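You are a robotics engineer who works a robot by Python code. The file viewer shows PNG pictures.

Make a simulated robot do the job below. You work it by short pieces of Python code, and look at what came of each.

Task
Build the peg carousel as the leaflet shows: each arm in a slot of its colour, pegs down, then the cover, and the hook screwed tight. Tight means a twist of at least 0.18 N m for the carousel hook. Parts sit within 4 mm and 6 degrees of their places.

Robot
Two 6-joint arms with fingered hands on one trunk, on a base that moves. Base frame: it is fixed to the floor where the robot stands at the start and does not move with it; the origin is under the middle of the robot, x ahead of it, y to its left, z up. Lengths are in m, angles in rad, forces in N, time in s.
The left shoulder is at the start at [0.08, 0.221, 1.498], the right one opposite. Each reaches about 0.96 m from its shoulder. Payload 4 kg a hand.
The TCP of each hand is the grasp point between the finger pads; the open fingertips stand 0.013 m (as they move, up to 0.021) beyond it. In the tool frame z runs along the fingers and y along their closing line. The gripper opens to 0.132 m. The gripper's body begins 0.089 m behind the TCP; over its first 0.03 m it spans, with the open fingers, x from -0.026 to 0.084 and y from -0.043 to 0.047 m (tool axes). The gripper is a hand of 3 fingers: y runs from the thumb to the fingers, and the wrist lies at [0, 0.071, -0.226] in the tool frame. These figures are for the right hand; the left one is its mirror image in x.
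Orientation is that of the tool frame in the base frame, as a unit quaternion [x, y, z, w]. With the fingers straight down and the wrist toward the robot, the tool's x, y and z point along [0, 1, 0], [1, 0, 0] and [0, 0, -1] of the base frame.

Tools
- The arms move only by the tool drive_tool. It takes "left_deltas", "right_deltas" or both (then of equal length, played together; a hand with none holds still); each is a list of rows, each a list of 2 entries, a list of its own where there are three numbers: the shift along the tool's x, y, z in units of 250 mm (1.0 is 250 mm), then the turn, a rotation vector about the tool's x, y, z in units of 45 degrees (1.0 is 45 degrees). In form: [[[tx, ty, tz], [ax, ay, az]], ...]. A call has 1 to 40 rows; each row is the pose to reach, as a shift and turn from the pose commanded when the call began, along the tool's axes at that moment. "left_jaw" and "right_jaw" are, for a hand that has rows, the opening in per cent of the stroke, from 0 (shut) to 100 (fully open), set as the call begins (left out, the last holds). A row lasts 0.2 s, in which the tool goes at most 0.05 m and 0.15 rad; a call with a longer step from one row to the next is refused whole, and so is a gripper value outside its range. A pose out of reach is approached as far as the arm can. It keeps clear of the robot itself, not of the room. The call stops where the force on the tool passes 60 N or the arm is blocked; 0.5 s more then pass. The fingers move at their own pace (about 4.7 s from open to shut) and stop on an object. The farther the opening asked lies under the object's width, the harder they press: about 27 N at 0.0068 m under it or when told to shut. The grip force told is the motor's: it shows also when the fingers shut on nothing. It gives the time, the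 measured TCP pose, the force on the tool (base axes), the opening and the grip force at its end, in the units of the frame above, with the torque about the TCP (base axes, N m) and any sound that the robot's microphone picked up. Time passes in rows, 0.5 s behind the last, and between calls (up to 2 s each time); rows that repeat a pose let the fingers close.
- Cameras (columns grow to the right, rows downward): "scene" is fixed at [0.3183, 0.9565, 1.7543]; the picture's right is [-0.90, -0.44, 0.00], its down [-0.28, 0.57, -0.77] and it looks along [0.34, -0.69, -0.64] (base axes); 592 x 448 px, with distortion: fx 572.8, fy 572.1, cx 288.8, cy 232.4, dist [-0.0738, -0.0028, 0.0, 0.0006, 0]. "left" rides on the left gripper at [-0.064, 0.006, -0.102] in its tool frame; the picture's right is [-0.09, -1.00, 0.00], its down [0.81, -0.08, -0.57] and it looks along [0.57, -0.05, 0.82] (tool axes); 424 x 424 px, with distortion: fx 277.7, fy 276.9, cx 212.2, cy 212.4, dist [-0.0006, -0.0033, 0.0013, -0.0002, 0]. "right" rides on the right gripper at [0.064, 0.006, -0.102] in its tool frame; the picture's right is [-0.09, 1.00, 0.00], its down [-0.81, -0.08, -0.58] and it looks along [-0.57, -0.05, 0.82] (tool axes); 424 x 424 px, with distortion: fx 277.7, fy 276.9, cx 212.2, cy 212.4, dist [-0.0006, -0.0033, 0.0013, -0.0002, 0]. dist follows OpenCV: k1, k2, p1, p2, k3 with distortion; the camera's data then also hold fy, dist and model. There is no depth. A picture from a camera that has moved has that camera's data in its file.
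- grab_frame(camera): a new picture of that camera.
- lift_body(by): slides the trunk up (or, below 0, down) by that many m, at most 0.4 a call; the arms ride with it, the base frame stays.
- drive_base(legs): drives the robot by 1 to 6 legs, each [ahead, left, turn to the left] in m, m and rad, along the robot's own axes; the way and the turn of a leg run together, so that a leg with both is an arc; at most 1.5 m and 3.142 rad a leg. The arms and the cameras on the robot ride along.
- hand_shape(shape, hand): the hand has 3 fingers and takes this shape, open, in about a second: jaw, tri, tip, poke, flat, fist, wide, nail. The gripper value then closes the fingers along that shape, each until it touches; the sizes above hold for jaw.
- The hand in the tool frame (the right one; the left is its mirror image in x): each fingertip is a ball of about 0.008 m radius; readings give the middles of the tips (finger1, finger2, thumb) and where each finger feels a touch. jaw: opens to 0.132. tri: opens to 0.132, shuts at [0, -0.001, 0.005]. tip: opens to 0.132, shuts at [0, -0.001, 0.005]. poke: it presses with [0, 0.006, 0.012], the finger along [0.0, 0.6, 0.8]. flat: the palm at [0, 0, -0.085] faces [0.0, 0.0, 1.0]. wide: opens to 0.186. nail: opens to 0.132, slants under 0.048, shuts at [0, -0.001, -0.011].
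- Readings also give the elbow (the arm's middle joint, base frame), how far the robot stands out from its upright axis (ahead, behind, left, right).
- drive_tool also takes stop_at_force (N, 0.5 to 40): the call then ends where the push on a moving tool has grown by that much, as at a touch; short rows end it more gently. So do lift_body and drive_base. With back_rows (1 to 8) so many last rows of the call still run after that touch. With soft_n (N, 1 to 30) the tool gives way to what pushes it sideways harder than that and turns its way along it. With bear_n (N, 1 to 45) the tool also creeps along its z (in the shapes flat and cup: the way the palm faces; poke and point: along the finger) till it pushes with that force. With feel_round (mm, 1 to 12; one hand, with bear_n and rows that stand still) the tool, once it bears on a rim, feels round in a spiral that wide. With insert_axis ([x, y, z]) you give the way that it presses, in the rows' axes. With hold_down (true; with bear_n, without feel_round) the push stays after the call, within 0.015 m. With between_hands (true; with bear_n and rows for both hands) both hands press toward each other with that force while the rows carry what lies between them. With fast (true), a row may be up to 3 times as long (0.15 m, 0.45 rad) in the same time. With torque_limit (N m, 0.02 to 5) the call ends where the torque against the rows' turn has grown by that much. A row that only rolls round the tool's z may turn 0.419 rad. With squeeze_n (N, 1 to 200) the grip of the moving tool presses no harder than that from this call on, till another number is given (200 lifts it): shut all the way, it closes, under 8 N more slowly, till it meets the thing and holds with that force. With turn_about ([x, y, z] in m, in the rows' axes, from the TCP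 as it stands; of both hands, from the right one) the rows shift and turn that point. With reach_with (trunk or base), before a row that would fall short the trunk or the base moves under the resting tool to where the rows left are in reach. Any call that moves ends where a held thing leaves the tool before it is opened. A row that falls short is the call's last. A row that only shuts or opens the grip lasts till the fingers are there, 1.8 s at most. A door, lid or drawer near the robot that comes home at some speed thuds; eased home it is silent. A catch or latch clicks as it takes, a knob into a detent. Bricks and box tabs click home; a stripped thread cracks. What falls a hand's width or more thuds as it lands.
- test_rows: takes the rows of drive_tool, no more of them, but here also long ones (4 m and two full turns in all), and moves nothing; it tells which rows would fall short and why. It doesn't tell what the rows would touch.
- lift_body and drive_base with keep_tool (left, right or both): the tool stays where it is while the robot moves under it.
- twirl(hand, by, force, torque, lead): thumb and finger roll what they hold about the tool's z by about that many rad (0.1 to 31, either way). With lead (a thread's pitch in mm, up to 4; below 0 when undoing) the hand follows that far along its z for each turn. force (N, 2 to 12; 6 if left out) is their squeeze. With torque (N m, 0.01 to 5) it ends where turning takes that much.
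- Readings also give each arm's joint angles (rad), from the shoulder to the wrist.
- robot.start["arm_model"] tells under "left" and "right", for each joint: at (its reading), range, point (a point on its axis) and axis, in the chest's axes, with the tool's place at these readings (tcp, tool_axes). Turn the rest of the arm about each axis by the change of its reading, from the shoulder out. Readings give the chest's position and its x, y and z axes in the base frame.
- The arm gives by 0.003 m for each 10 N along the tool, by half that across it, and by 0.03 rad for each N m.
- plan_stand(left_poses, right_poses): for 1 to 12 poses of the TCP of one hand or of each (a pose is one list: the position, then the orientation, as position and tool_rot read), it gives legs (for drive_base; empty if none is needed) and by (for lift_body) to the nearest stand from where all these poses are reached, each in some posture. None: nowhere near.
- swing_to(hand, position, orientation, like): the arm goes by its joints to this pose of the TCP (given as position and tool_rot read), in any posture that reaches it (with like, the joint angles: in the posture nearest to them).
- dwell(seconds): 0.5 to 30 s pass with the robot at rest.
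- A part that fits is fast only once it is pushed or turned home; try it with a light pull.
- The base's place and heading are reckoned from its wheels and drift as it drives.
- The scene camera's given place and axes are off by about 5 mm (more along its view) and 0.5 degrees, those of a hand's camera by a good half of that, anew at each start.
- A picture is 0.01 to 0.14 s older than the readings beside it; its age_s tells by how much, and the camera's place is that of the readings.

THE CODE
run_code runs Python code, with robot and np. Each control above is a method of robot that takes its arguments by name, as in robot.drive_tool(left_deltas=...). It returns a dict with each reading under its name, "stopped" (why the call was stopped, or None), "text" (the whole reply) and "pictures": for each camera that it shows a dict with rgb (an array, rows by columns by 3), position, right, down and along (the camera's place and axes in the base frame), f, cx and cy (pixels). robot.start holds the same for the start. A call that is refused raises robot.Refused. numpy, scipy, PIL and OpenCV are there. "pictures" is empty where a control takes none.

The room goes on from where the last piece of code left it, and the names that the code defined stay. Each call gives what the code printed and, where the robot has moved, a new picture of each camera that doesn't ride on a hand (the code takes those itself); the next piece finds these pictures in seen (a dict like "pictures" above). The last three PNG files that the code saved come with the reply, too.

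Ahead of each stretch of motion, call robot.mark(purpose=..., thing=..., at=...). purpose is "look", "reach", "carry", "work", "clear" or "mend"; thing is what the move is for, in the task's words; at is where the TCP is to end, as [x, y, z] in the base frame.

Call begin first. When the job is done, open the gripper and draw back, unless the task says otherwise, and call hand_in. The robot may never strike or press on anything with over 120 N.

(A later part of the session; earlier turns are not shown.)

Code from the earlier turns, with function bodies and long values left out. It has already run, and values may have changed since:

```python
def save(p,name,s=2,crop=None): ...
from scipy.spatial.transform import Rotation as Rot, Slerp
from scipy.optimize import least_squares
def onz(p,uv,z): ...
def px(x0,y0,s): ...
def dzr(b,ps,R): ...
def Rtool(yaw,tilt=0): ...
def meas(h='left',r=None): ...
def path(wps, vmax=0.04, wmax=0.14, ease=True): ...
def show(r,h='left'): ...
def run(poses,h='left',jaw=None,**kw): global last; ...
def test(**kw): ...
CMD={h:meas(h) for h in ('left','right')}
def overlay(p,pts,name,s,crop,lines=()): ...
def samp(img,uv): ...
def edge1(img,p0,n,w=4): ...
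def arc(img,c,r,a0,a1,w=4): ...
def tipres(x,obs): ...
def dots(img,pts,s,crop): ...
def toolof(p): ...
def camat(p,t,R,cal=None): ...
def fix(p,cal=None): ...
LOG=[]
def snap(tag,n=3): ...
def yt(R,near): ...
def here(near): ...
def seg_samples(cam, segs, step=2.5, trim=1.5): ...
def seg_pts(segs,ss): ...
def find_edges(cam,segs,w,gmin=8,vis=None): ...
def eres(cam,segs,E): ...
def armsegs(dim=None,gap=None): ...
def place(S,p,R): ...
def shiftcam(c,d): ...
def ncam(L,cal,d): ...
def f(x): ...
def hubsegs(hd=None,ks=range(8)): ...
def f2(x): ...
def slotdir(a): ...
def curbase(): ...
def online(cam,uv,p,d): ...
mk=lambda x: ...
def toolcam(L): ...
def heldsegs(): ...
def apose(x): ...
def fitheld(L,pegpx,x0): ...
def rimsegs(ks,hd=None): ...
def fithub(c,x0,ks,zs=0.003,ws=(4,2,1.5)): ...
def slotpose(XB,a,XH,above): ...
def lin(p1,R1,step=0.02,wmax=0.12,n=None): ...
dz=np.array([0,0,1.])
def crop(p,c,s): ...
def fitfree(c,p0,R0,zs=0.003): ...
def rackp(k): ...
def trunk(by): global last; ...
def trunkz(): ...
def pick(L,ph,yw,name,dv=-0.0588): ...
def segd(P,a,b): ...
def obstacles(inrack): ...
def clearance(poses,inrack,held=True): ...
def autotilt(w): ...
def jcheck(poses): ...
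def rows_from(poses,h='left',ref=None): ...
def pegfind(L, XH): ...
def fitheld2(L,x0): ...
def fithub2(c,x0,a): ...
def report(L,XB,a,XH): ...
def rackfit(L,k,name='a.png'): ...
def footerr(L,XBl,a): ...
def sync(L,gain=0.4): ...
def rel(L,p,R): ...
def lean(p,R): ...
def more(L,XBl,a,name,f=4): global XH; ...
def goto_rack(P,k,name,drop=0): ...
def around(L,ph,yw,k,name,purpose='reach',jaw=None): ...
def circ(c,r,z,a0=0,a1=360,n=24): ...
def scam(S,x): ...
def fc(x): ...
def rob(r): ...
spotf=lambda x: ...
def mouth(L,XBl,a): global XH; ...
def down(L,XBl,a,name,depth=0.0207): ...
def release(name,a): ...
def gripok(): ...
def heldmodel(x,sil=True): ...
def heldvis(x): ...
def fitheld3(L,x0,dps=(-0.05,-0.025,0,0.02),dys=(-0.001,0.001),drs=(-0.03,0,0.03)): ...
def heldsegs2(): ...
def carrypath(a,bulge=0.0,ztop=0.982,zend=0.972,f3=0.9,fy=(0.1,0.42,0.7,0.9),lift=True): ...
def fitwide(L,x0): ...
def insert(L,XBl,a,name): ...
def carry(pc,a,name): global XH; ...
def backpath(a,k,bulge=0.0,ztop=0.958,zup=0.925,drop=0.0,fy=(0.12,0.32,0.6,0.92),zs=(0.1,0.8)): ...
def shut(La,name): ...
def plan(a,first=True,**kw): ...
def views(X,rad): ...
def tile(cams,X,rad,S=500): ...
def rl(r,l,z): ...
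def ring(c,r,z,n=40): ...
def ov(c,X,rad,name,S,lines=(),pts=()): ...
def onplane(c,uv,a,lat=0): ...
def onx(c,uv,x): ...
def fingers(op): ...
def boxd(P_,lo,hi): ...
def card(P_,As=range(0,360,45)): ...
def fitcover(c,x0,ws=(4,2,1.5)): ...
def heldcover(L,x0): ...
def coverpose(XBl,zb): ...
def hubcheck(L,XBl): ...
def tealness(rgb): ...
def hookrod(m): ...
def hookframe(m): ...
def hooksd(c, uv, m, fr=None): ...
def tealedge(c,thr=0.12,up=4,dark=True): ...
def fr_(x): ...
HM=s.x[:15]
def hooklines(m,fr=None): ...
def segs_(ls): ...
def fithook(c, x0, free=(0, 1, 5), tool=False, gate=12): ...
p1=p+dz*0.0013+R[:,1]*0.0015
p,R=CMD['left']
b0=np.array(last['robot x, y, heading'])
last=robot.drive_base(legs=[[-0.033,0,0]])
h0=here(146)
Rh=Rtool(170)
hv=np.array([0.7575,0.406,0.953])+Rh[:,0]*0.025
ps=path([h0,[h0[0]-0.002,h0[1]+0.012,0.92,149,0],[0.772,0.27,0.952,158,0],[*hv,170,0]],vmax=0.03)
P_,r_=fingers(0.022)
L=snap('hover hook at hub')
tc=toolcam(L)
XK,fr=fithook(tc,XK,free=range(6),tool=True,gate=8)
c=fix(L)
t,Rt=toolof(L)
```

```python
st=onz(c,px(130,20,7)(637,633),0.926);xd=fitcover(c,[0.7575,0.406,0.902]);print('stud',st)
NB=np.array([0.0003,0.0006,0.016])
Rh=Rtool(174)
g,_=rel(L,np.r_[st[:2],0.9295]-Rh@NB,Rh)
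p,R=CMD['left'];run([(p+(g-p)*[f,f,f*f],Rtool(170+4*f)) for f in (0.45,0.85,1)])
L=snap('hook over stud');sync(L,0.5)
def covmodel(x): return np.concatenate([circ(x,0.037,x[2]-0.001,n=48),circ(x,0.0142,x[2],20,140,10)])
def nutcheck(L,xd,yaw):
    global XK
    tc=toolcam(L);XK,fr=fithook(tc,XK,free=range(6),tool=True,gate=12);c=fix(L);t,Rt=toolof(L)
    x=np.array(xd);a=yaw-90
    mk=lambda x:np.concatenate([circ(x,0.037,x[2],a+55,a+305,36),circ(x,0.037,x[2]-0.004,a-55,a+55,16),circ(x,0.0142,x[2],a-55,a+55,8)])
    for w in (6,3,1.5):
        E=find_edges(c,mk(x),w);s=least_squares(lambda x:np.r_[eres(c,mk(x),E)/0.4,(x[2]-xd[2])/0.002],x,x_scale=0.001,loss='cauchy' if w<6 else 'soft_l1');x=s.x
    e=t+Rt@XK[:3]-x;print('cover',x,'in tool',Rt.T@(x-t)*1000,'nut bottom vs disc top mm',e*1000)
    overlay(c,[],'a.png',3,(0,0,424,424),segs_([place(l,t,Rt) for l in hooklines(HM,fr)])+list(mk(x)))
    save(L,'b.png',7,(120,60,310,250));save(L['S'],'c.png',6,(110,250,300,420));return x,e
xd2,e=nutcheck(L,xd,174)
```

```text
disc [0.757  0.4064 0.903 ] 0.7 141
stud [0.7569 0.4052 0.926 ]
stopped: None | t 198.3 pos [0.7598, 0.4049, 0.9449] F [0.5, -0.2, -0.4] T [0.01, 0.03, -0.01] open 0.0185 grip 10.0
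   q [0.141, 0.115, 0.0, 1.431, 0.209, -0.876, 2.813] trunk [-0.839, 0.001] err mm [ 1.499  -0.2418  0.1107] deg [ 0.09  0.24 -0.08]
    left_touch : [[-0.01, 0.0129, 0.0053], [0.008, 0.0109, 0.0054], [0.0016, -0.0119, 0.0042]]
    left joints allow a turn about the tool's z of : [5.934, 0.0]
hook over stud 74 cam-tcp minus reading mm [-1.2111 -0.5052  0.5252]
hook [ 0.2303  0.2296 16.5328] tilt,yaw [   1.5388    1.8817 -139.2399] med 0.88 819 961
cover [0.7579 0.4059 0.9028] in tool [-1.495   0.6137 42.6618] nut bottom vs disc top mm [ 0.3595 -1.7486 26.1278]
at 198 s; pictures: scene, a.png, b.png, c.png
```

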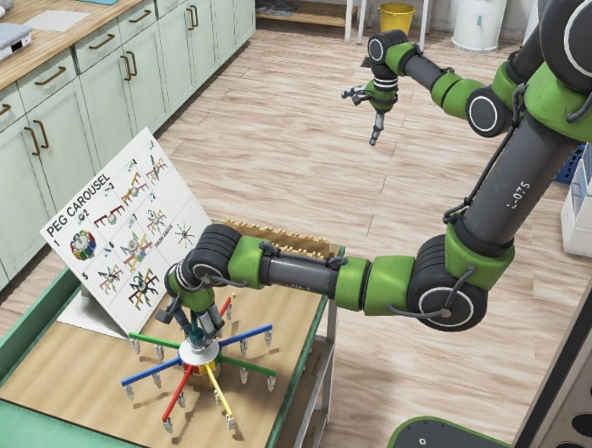

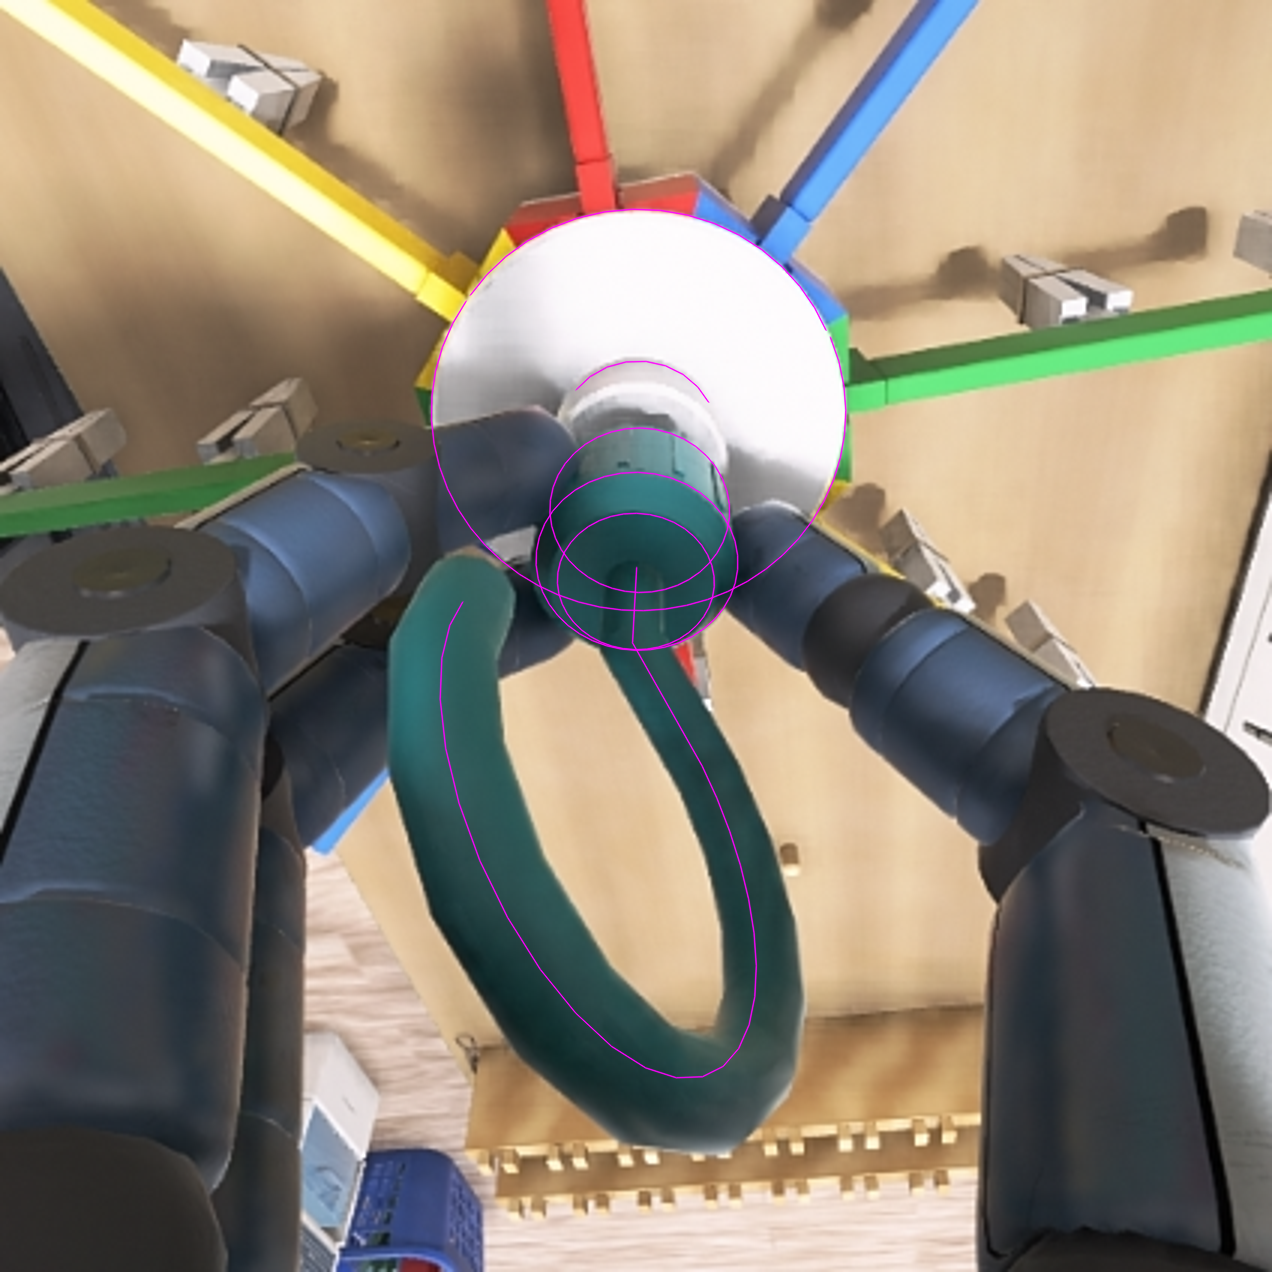

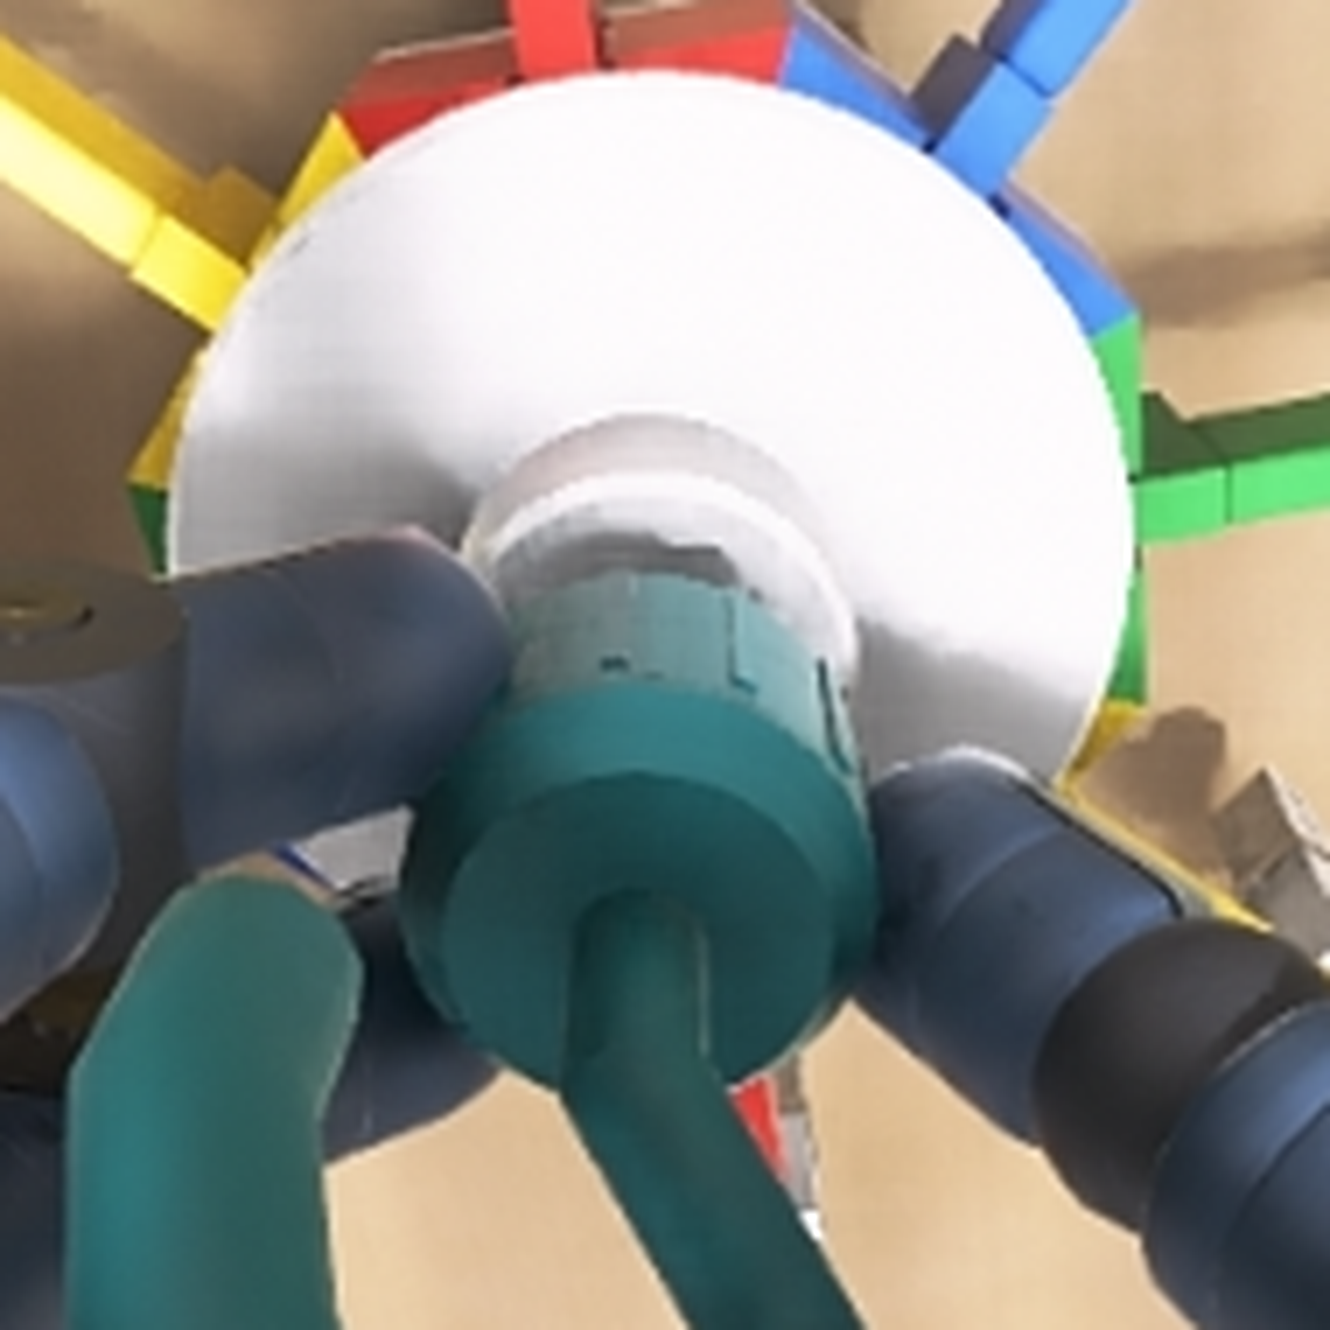

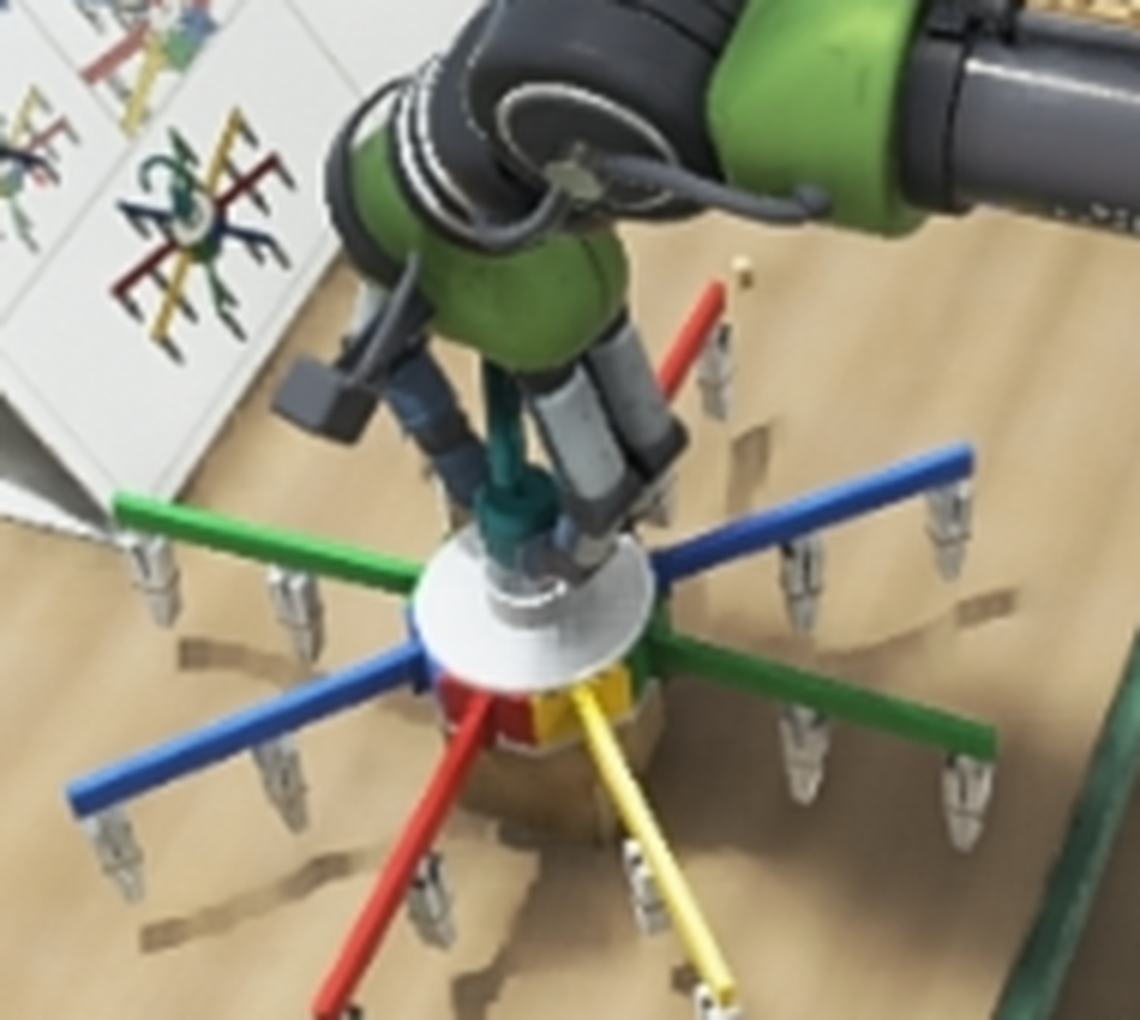

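```python
p,R=CMD['left'];g=p+[-0.0004,0.0012,0]
run([(g-dz*d,R) for d in (0.0005,0.002,0.004,0.006,0.008,0.010,0.012)],stop_at_force=3)
L=snap('hook on stud');sync(L,0.5);xd3,e=nutcheck(L,xd2,174)
```

```text
stopped: stopped in row 7 (left hand): the force on the tool changed by as much as was asked; the commanded pose now lies on the row's line, as far along as the tool got | t 200.3 pos [0.7589, 0.4061, 0.9374] F [1.2, -1.4, -0.3] T [0.03, 0.03, -0.01] open 0.0186 grip 10.4
   q [0.143, 0.115, 0.0, 1.408, 0.215, -0.852, 2.805] trunk [-0.839, 0.001] err mm [0. 0. 0.] deg [0. 0. 0.]
    left_touch : [[-0.0086, 0.0122, 0.005], [0.0082, 0.0112, 0.0052], [0.0011, -0.0123, 0.0039]]
    left joints allow a turn about the tool's z of : [5.934, 0.0]
    stopped in row 7 (left hand) : the force on the tool changed by as much as was asked; the commanded pose now lies on the row's line, as far along as the tool got
hook on stud 75 cam-tcp minus reading mm [-1.033  -0.0936  0.1756]
hook [ 0.4393 -0.1474 16.3659] tilt,yaw [   1.4864    0.9736 -139.1019] med 0.73 796 957
cover [0.757  0.4069 0.9032] in tool [-0.8499  0.8738 34.3304] nut bottom vs disc top mm [ 0.9184 -1.3683 17.9642]
at 200 s; pictures: scene, a.png, b.png, c.png
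```

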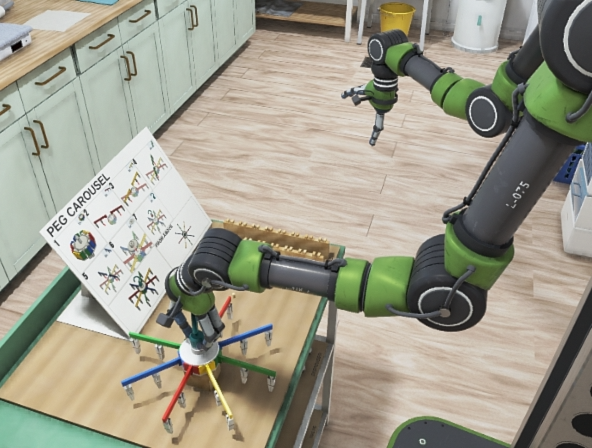

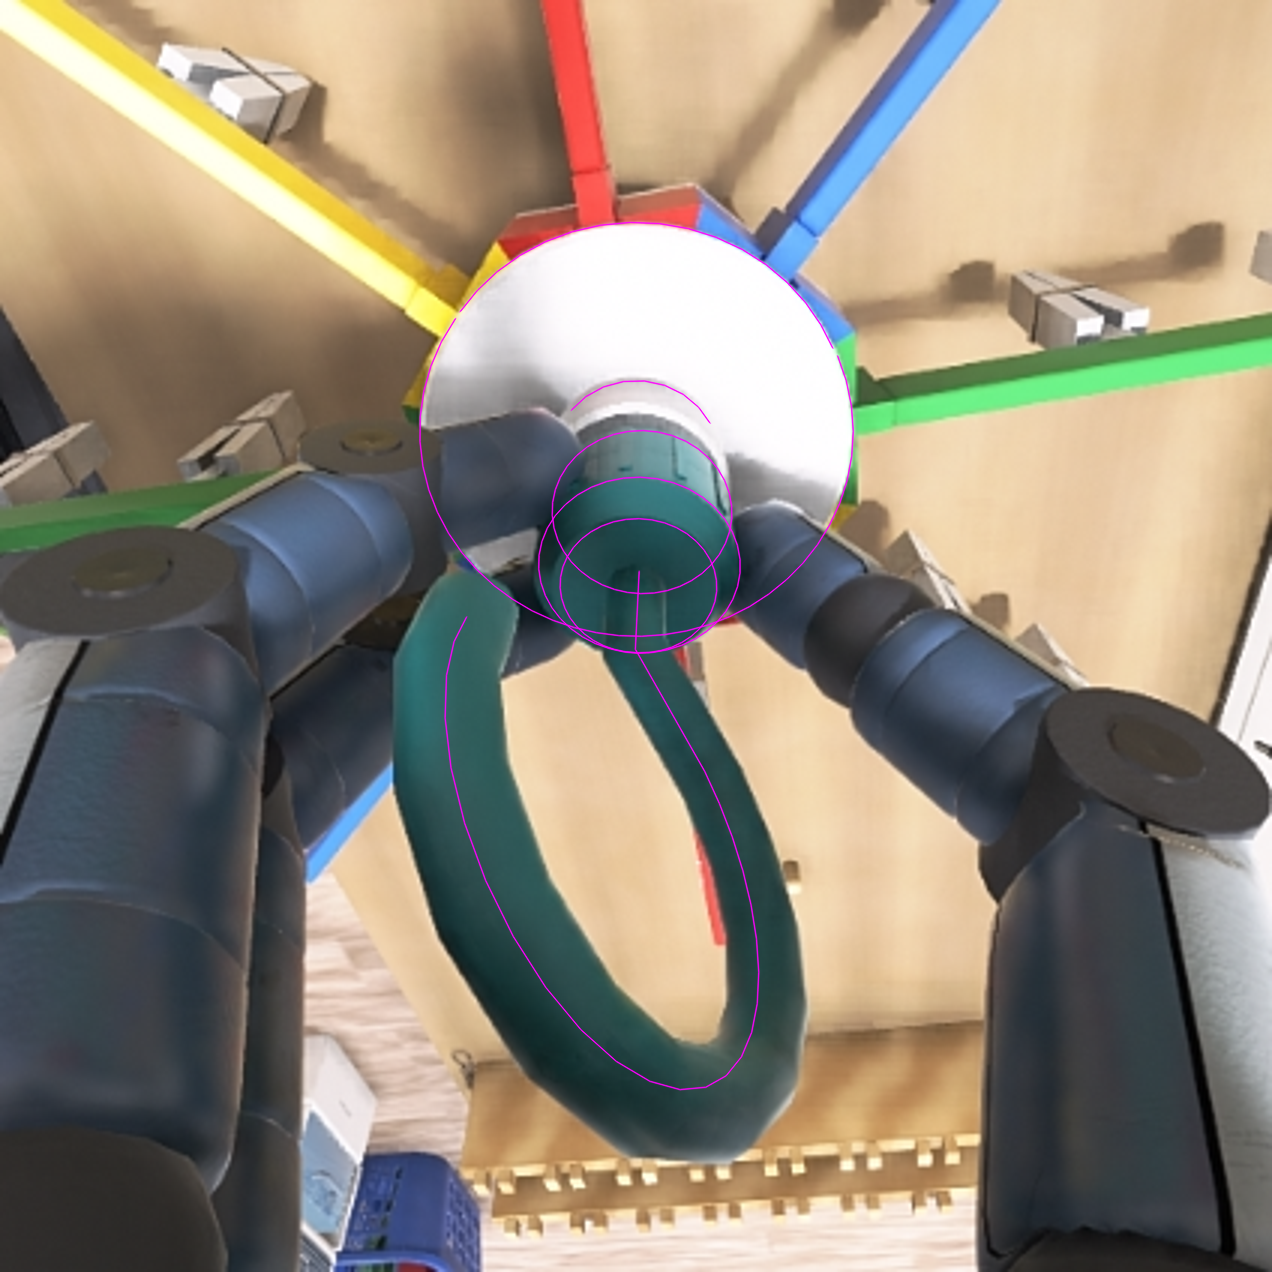

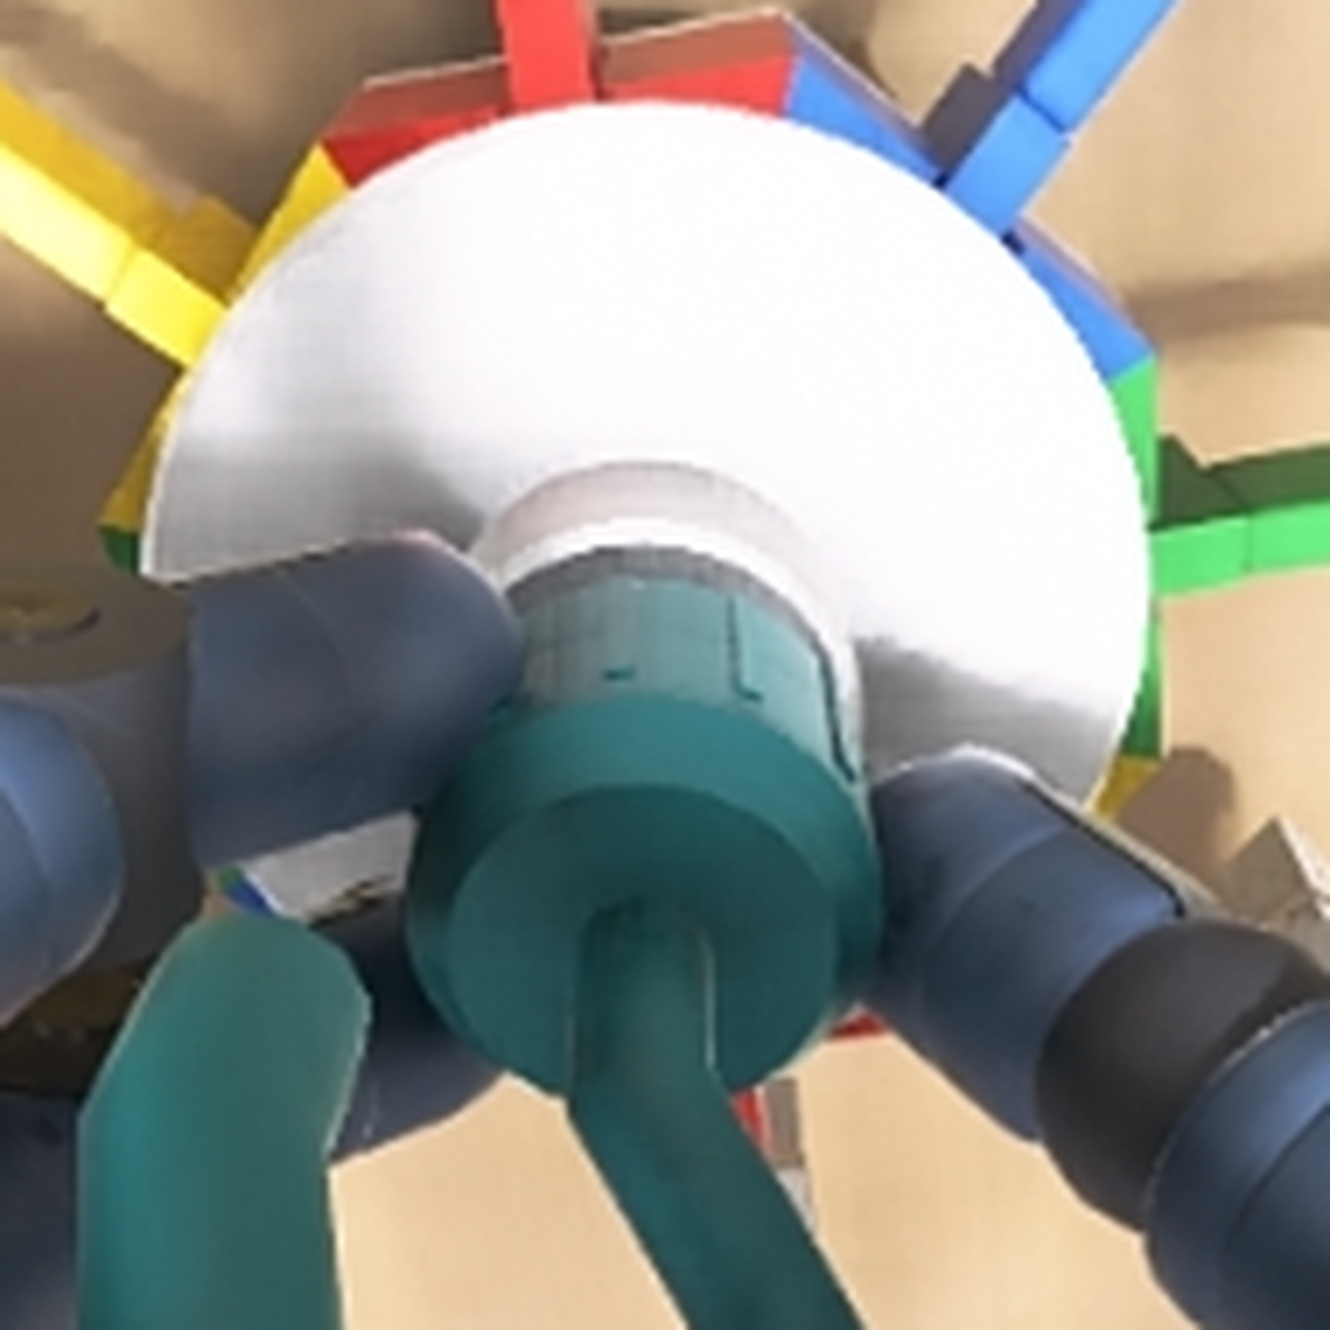

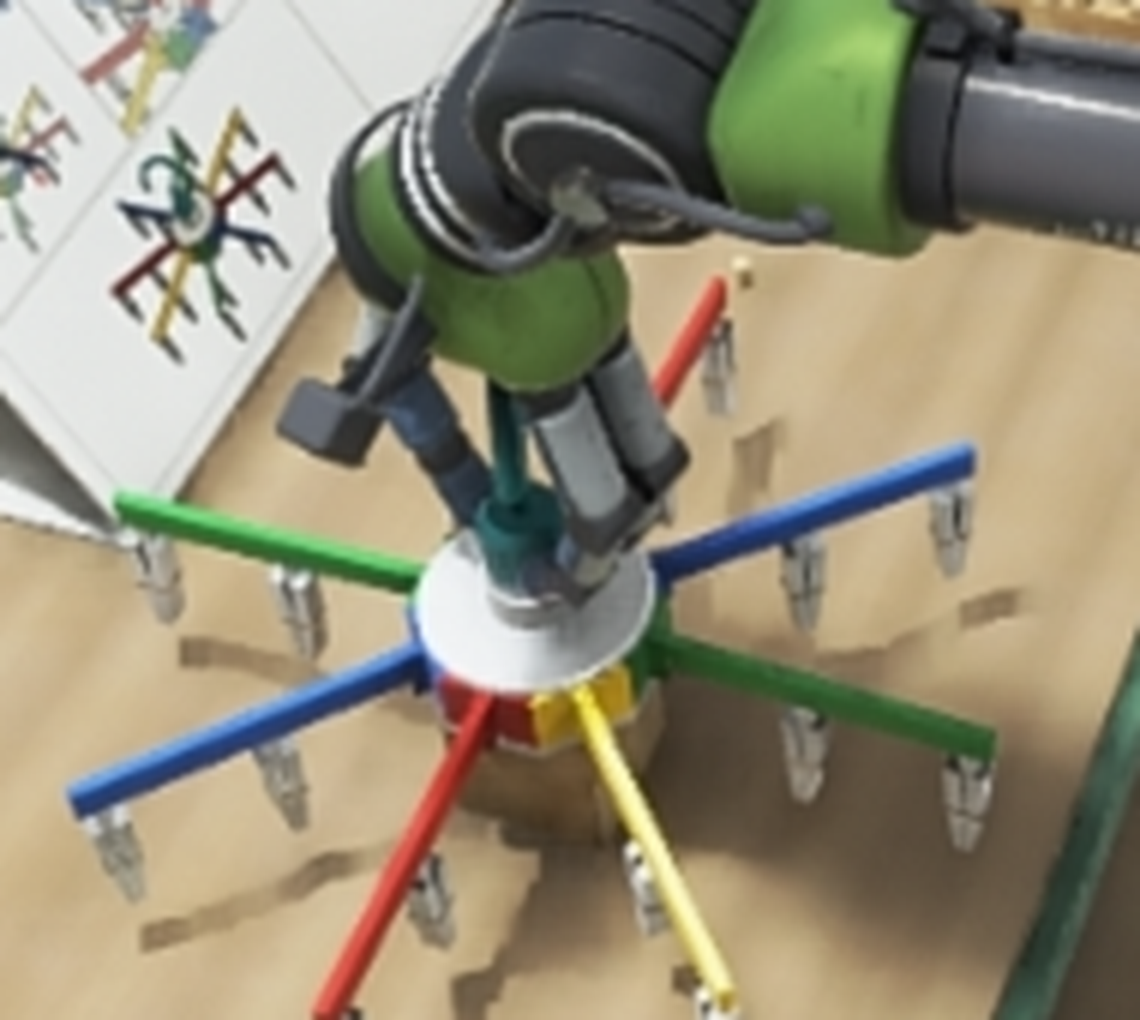

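```python
def roll(angs,shift=(0,0,0),jaw=None,**kw):
    global last,YAW
    p,R=CMD['left'];s=(R.T@np.array(shift,float)/0.25).tolist()
    a={'left_deltas':[[s,[0,0,float(x/(np.pi/4))]] for x in angs]}
    if jaw is not None: a['left_jaw']=jaw
    last=robot.drive_tool(**a,**kw);CMD['left']=meas();show(last)
    YAW=yt(meas()[1],last['left_joint angles'][6]*60+7)[0];print('yaw',round(YAW,1),'tool z',meas()[1][:,2]);return last
angs=np.cumsum([0.06]+[0.148]*38)
print(test(left_deltas=[[[0,0,0.004/0.25*x/5.7],[0,0,float(x/(np.pi/4))]] for x in angs]))
robot.mark(purpose='work',thing='hook',at=[0.758,0.406,0.934])
roll(angs[:18],shift=(0.0002,-0.0003,0),bear_n=3,torque_limit=0.12,squeeze_n=8)
L=snap('turn 1');xd3,e=nutcheck(L,xd3,YAW)
```

```text
every row is in reach
stopped: None | t 204.4 pos [0.7566, 0.4065, 0.9362] F [-2.9, 1.4, 3.1] T [-0.03, 0.04, 0.02] open 0.0191 grip 8.3
   q [0.154, 0.583, 0.0, 0.707, 0.213, -1.958, 0.314] trunk [-0.839, 0.001] err mm [0. 0. 0.] deg [0. 0. 0.]
    left_touch : [[-0.0088, 0.0124, 0.0053], [0.008, 0.0102, 0.0048], [0.0018, -0.0124, 0.0035]]
    left joints allow a turn about the tool's z of : [3.316, -2.618]
yaw 26.4 tool z [-0.0021 -0.0034 -1.    ]
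turn 1 76 cam-tcp minus reading mm [ 0.6745  0.2982 -0.5404]
hook [-0.3541  0.6011 14.6063] tilt,yaw [   0.4649    1.6691 -138.7441] med 1.06 949 1693
cover [0.7578 0.4071 0.9018] in tool [ 0.0931  0.621  33.8135] nut bottom vs disc top mm [ 0.1534 -0.3774 19.2082]
at 204 s; pictures: scene, a.png, b.png, c.png
```

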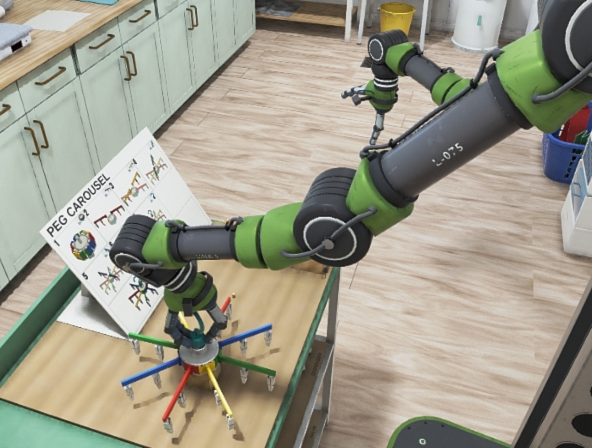

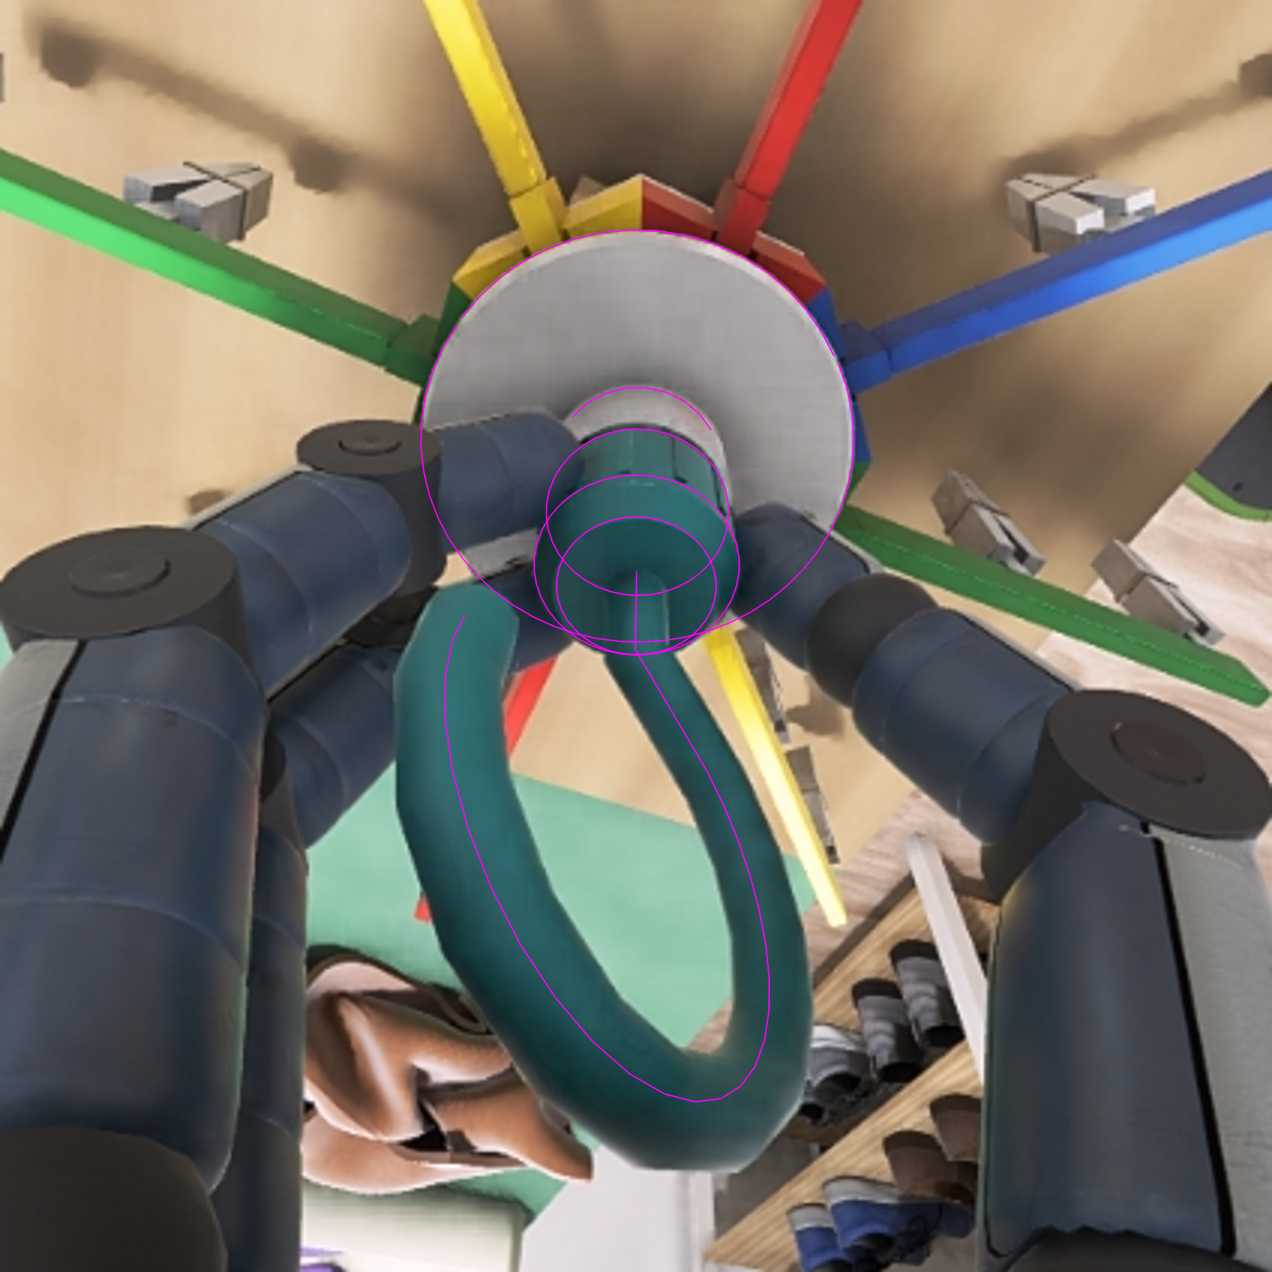

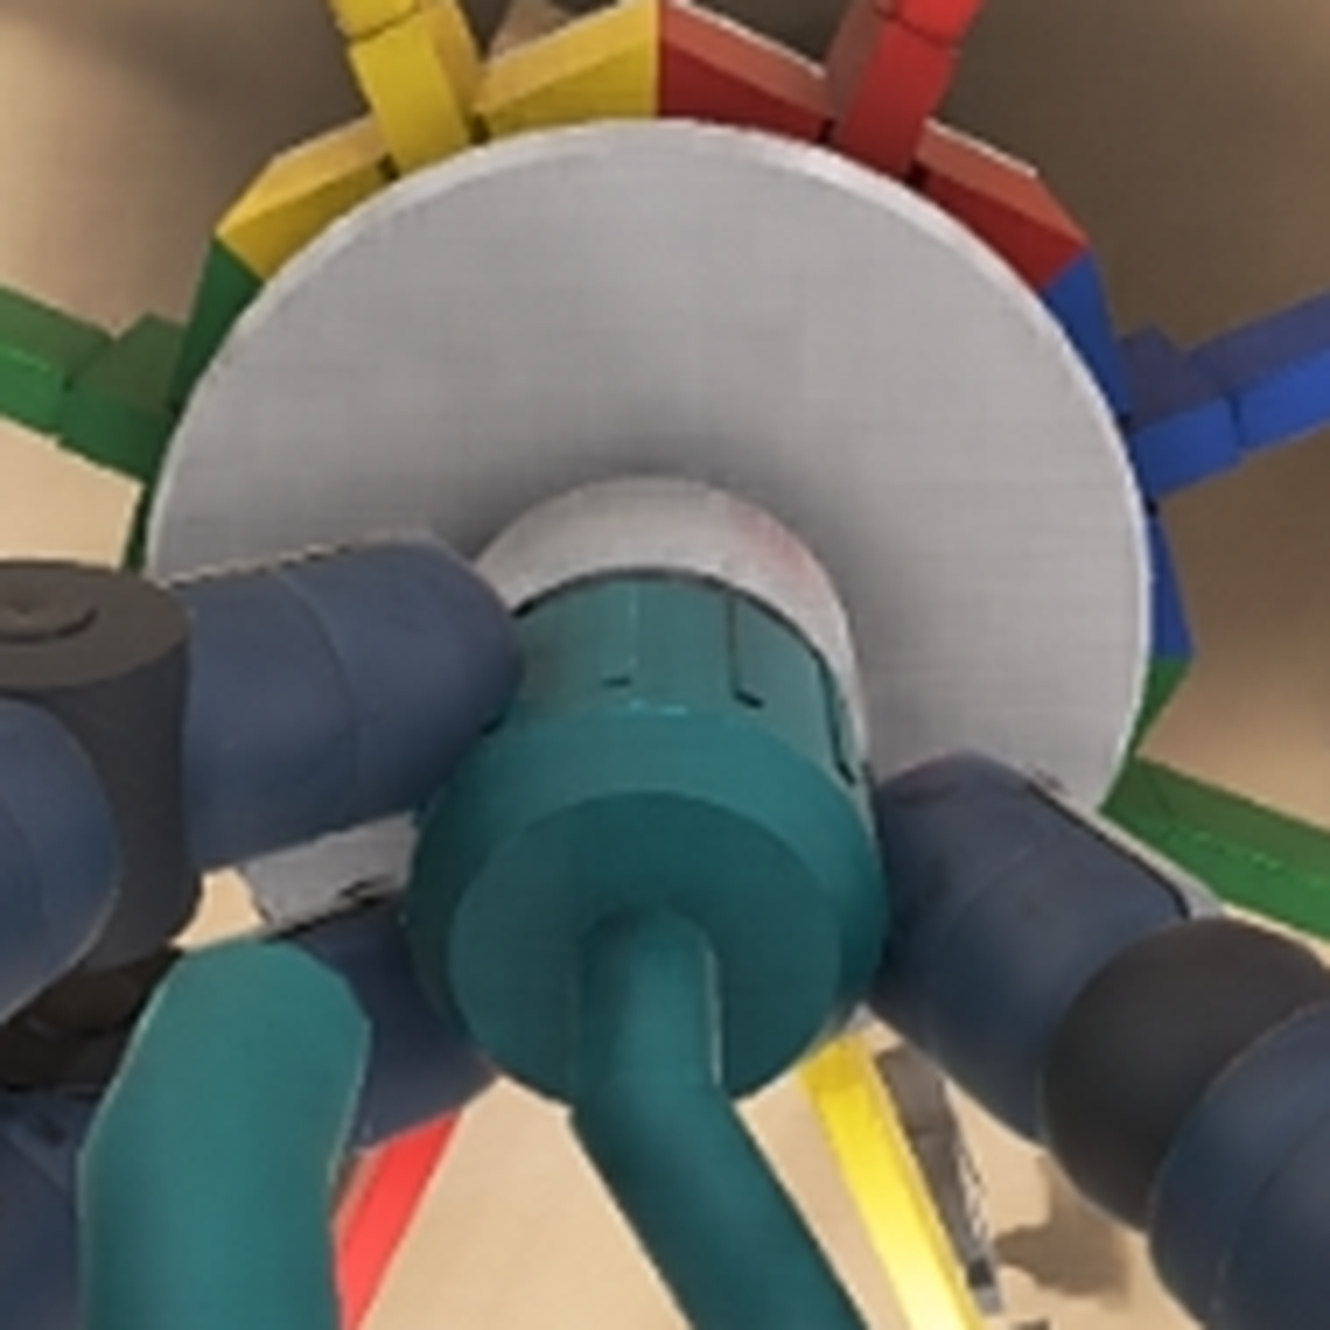

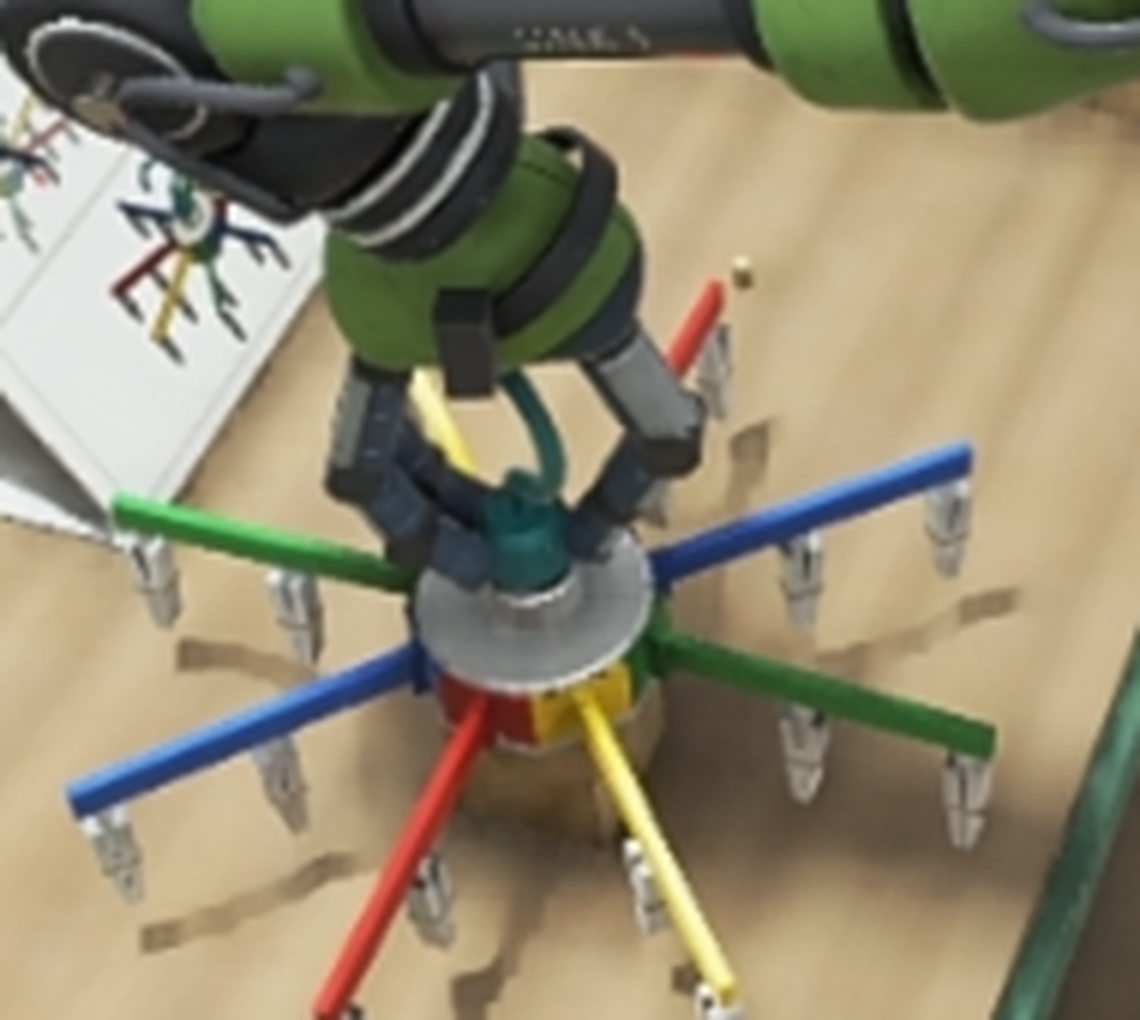

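```python
roll(np.cumsum([0.08]+[0.148]*21+[0.06]),shift=(-0.0004,0.0002,0),bear_n=3,torque_limit=0.12)
L=snap('turn 2');xd3,e=nutcheck(L,xd3,YAW)
```

```text
stopped: None | t 209.5 pos [0.7591, 0.4065, 0.9366] F [2.6, -1.9, 3.0] T [0.01, 0.01, 0.07] open 0.0188 grip 8.1
   q [0.068, 0.119, 0.0, 1.398, -0.241, -0.85, -2.763] trunk [-0.839, 0.001] err mm [0. 0. 0.] deg [0. 0. 0.]
    left_touch : [[-0.0093, 0.0118, 0.0048], [0.0077, 0.012, 0.0052], [0.0007, -0.0118, 0.0041]]
    left joints allow a turn about the tool's z of : [0.0, -5.934]
yaw -159.8 tool z [-0.0005  0.0028 -1.    ]
turn 2 77 cam-tcp minus reading mm [-0.8534 -0.4773 -1.844 ]
hook [ 0.5303  0.6234 15.9166] tilt,yaw [   0.8396    0.5168 -137.9762] med 0.78 847 943
cover [0.7571 0.4065 0.9021] in tool [-0.9186  0.8412 32.6764] nut bottom vs disc top mm [ 0.7288 -1.257  16.7609]
at 210 s; pictures: scene, a.png, b.png, c.png
```

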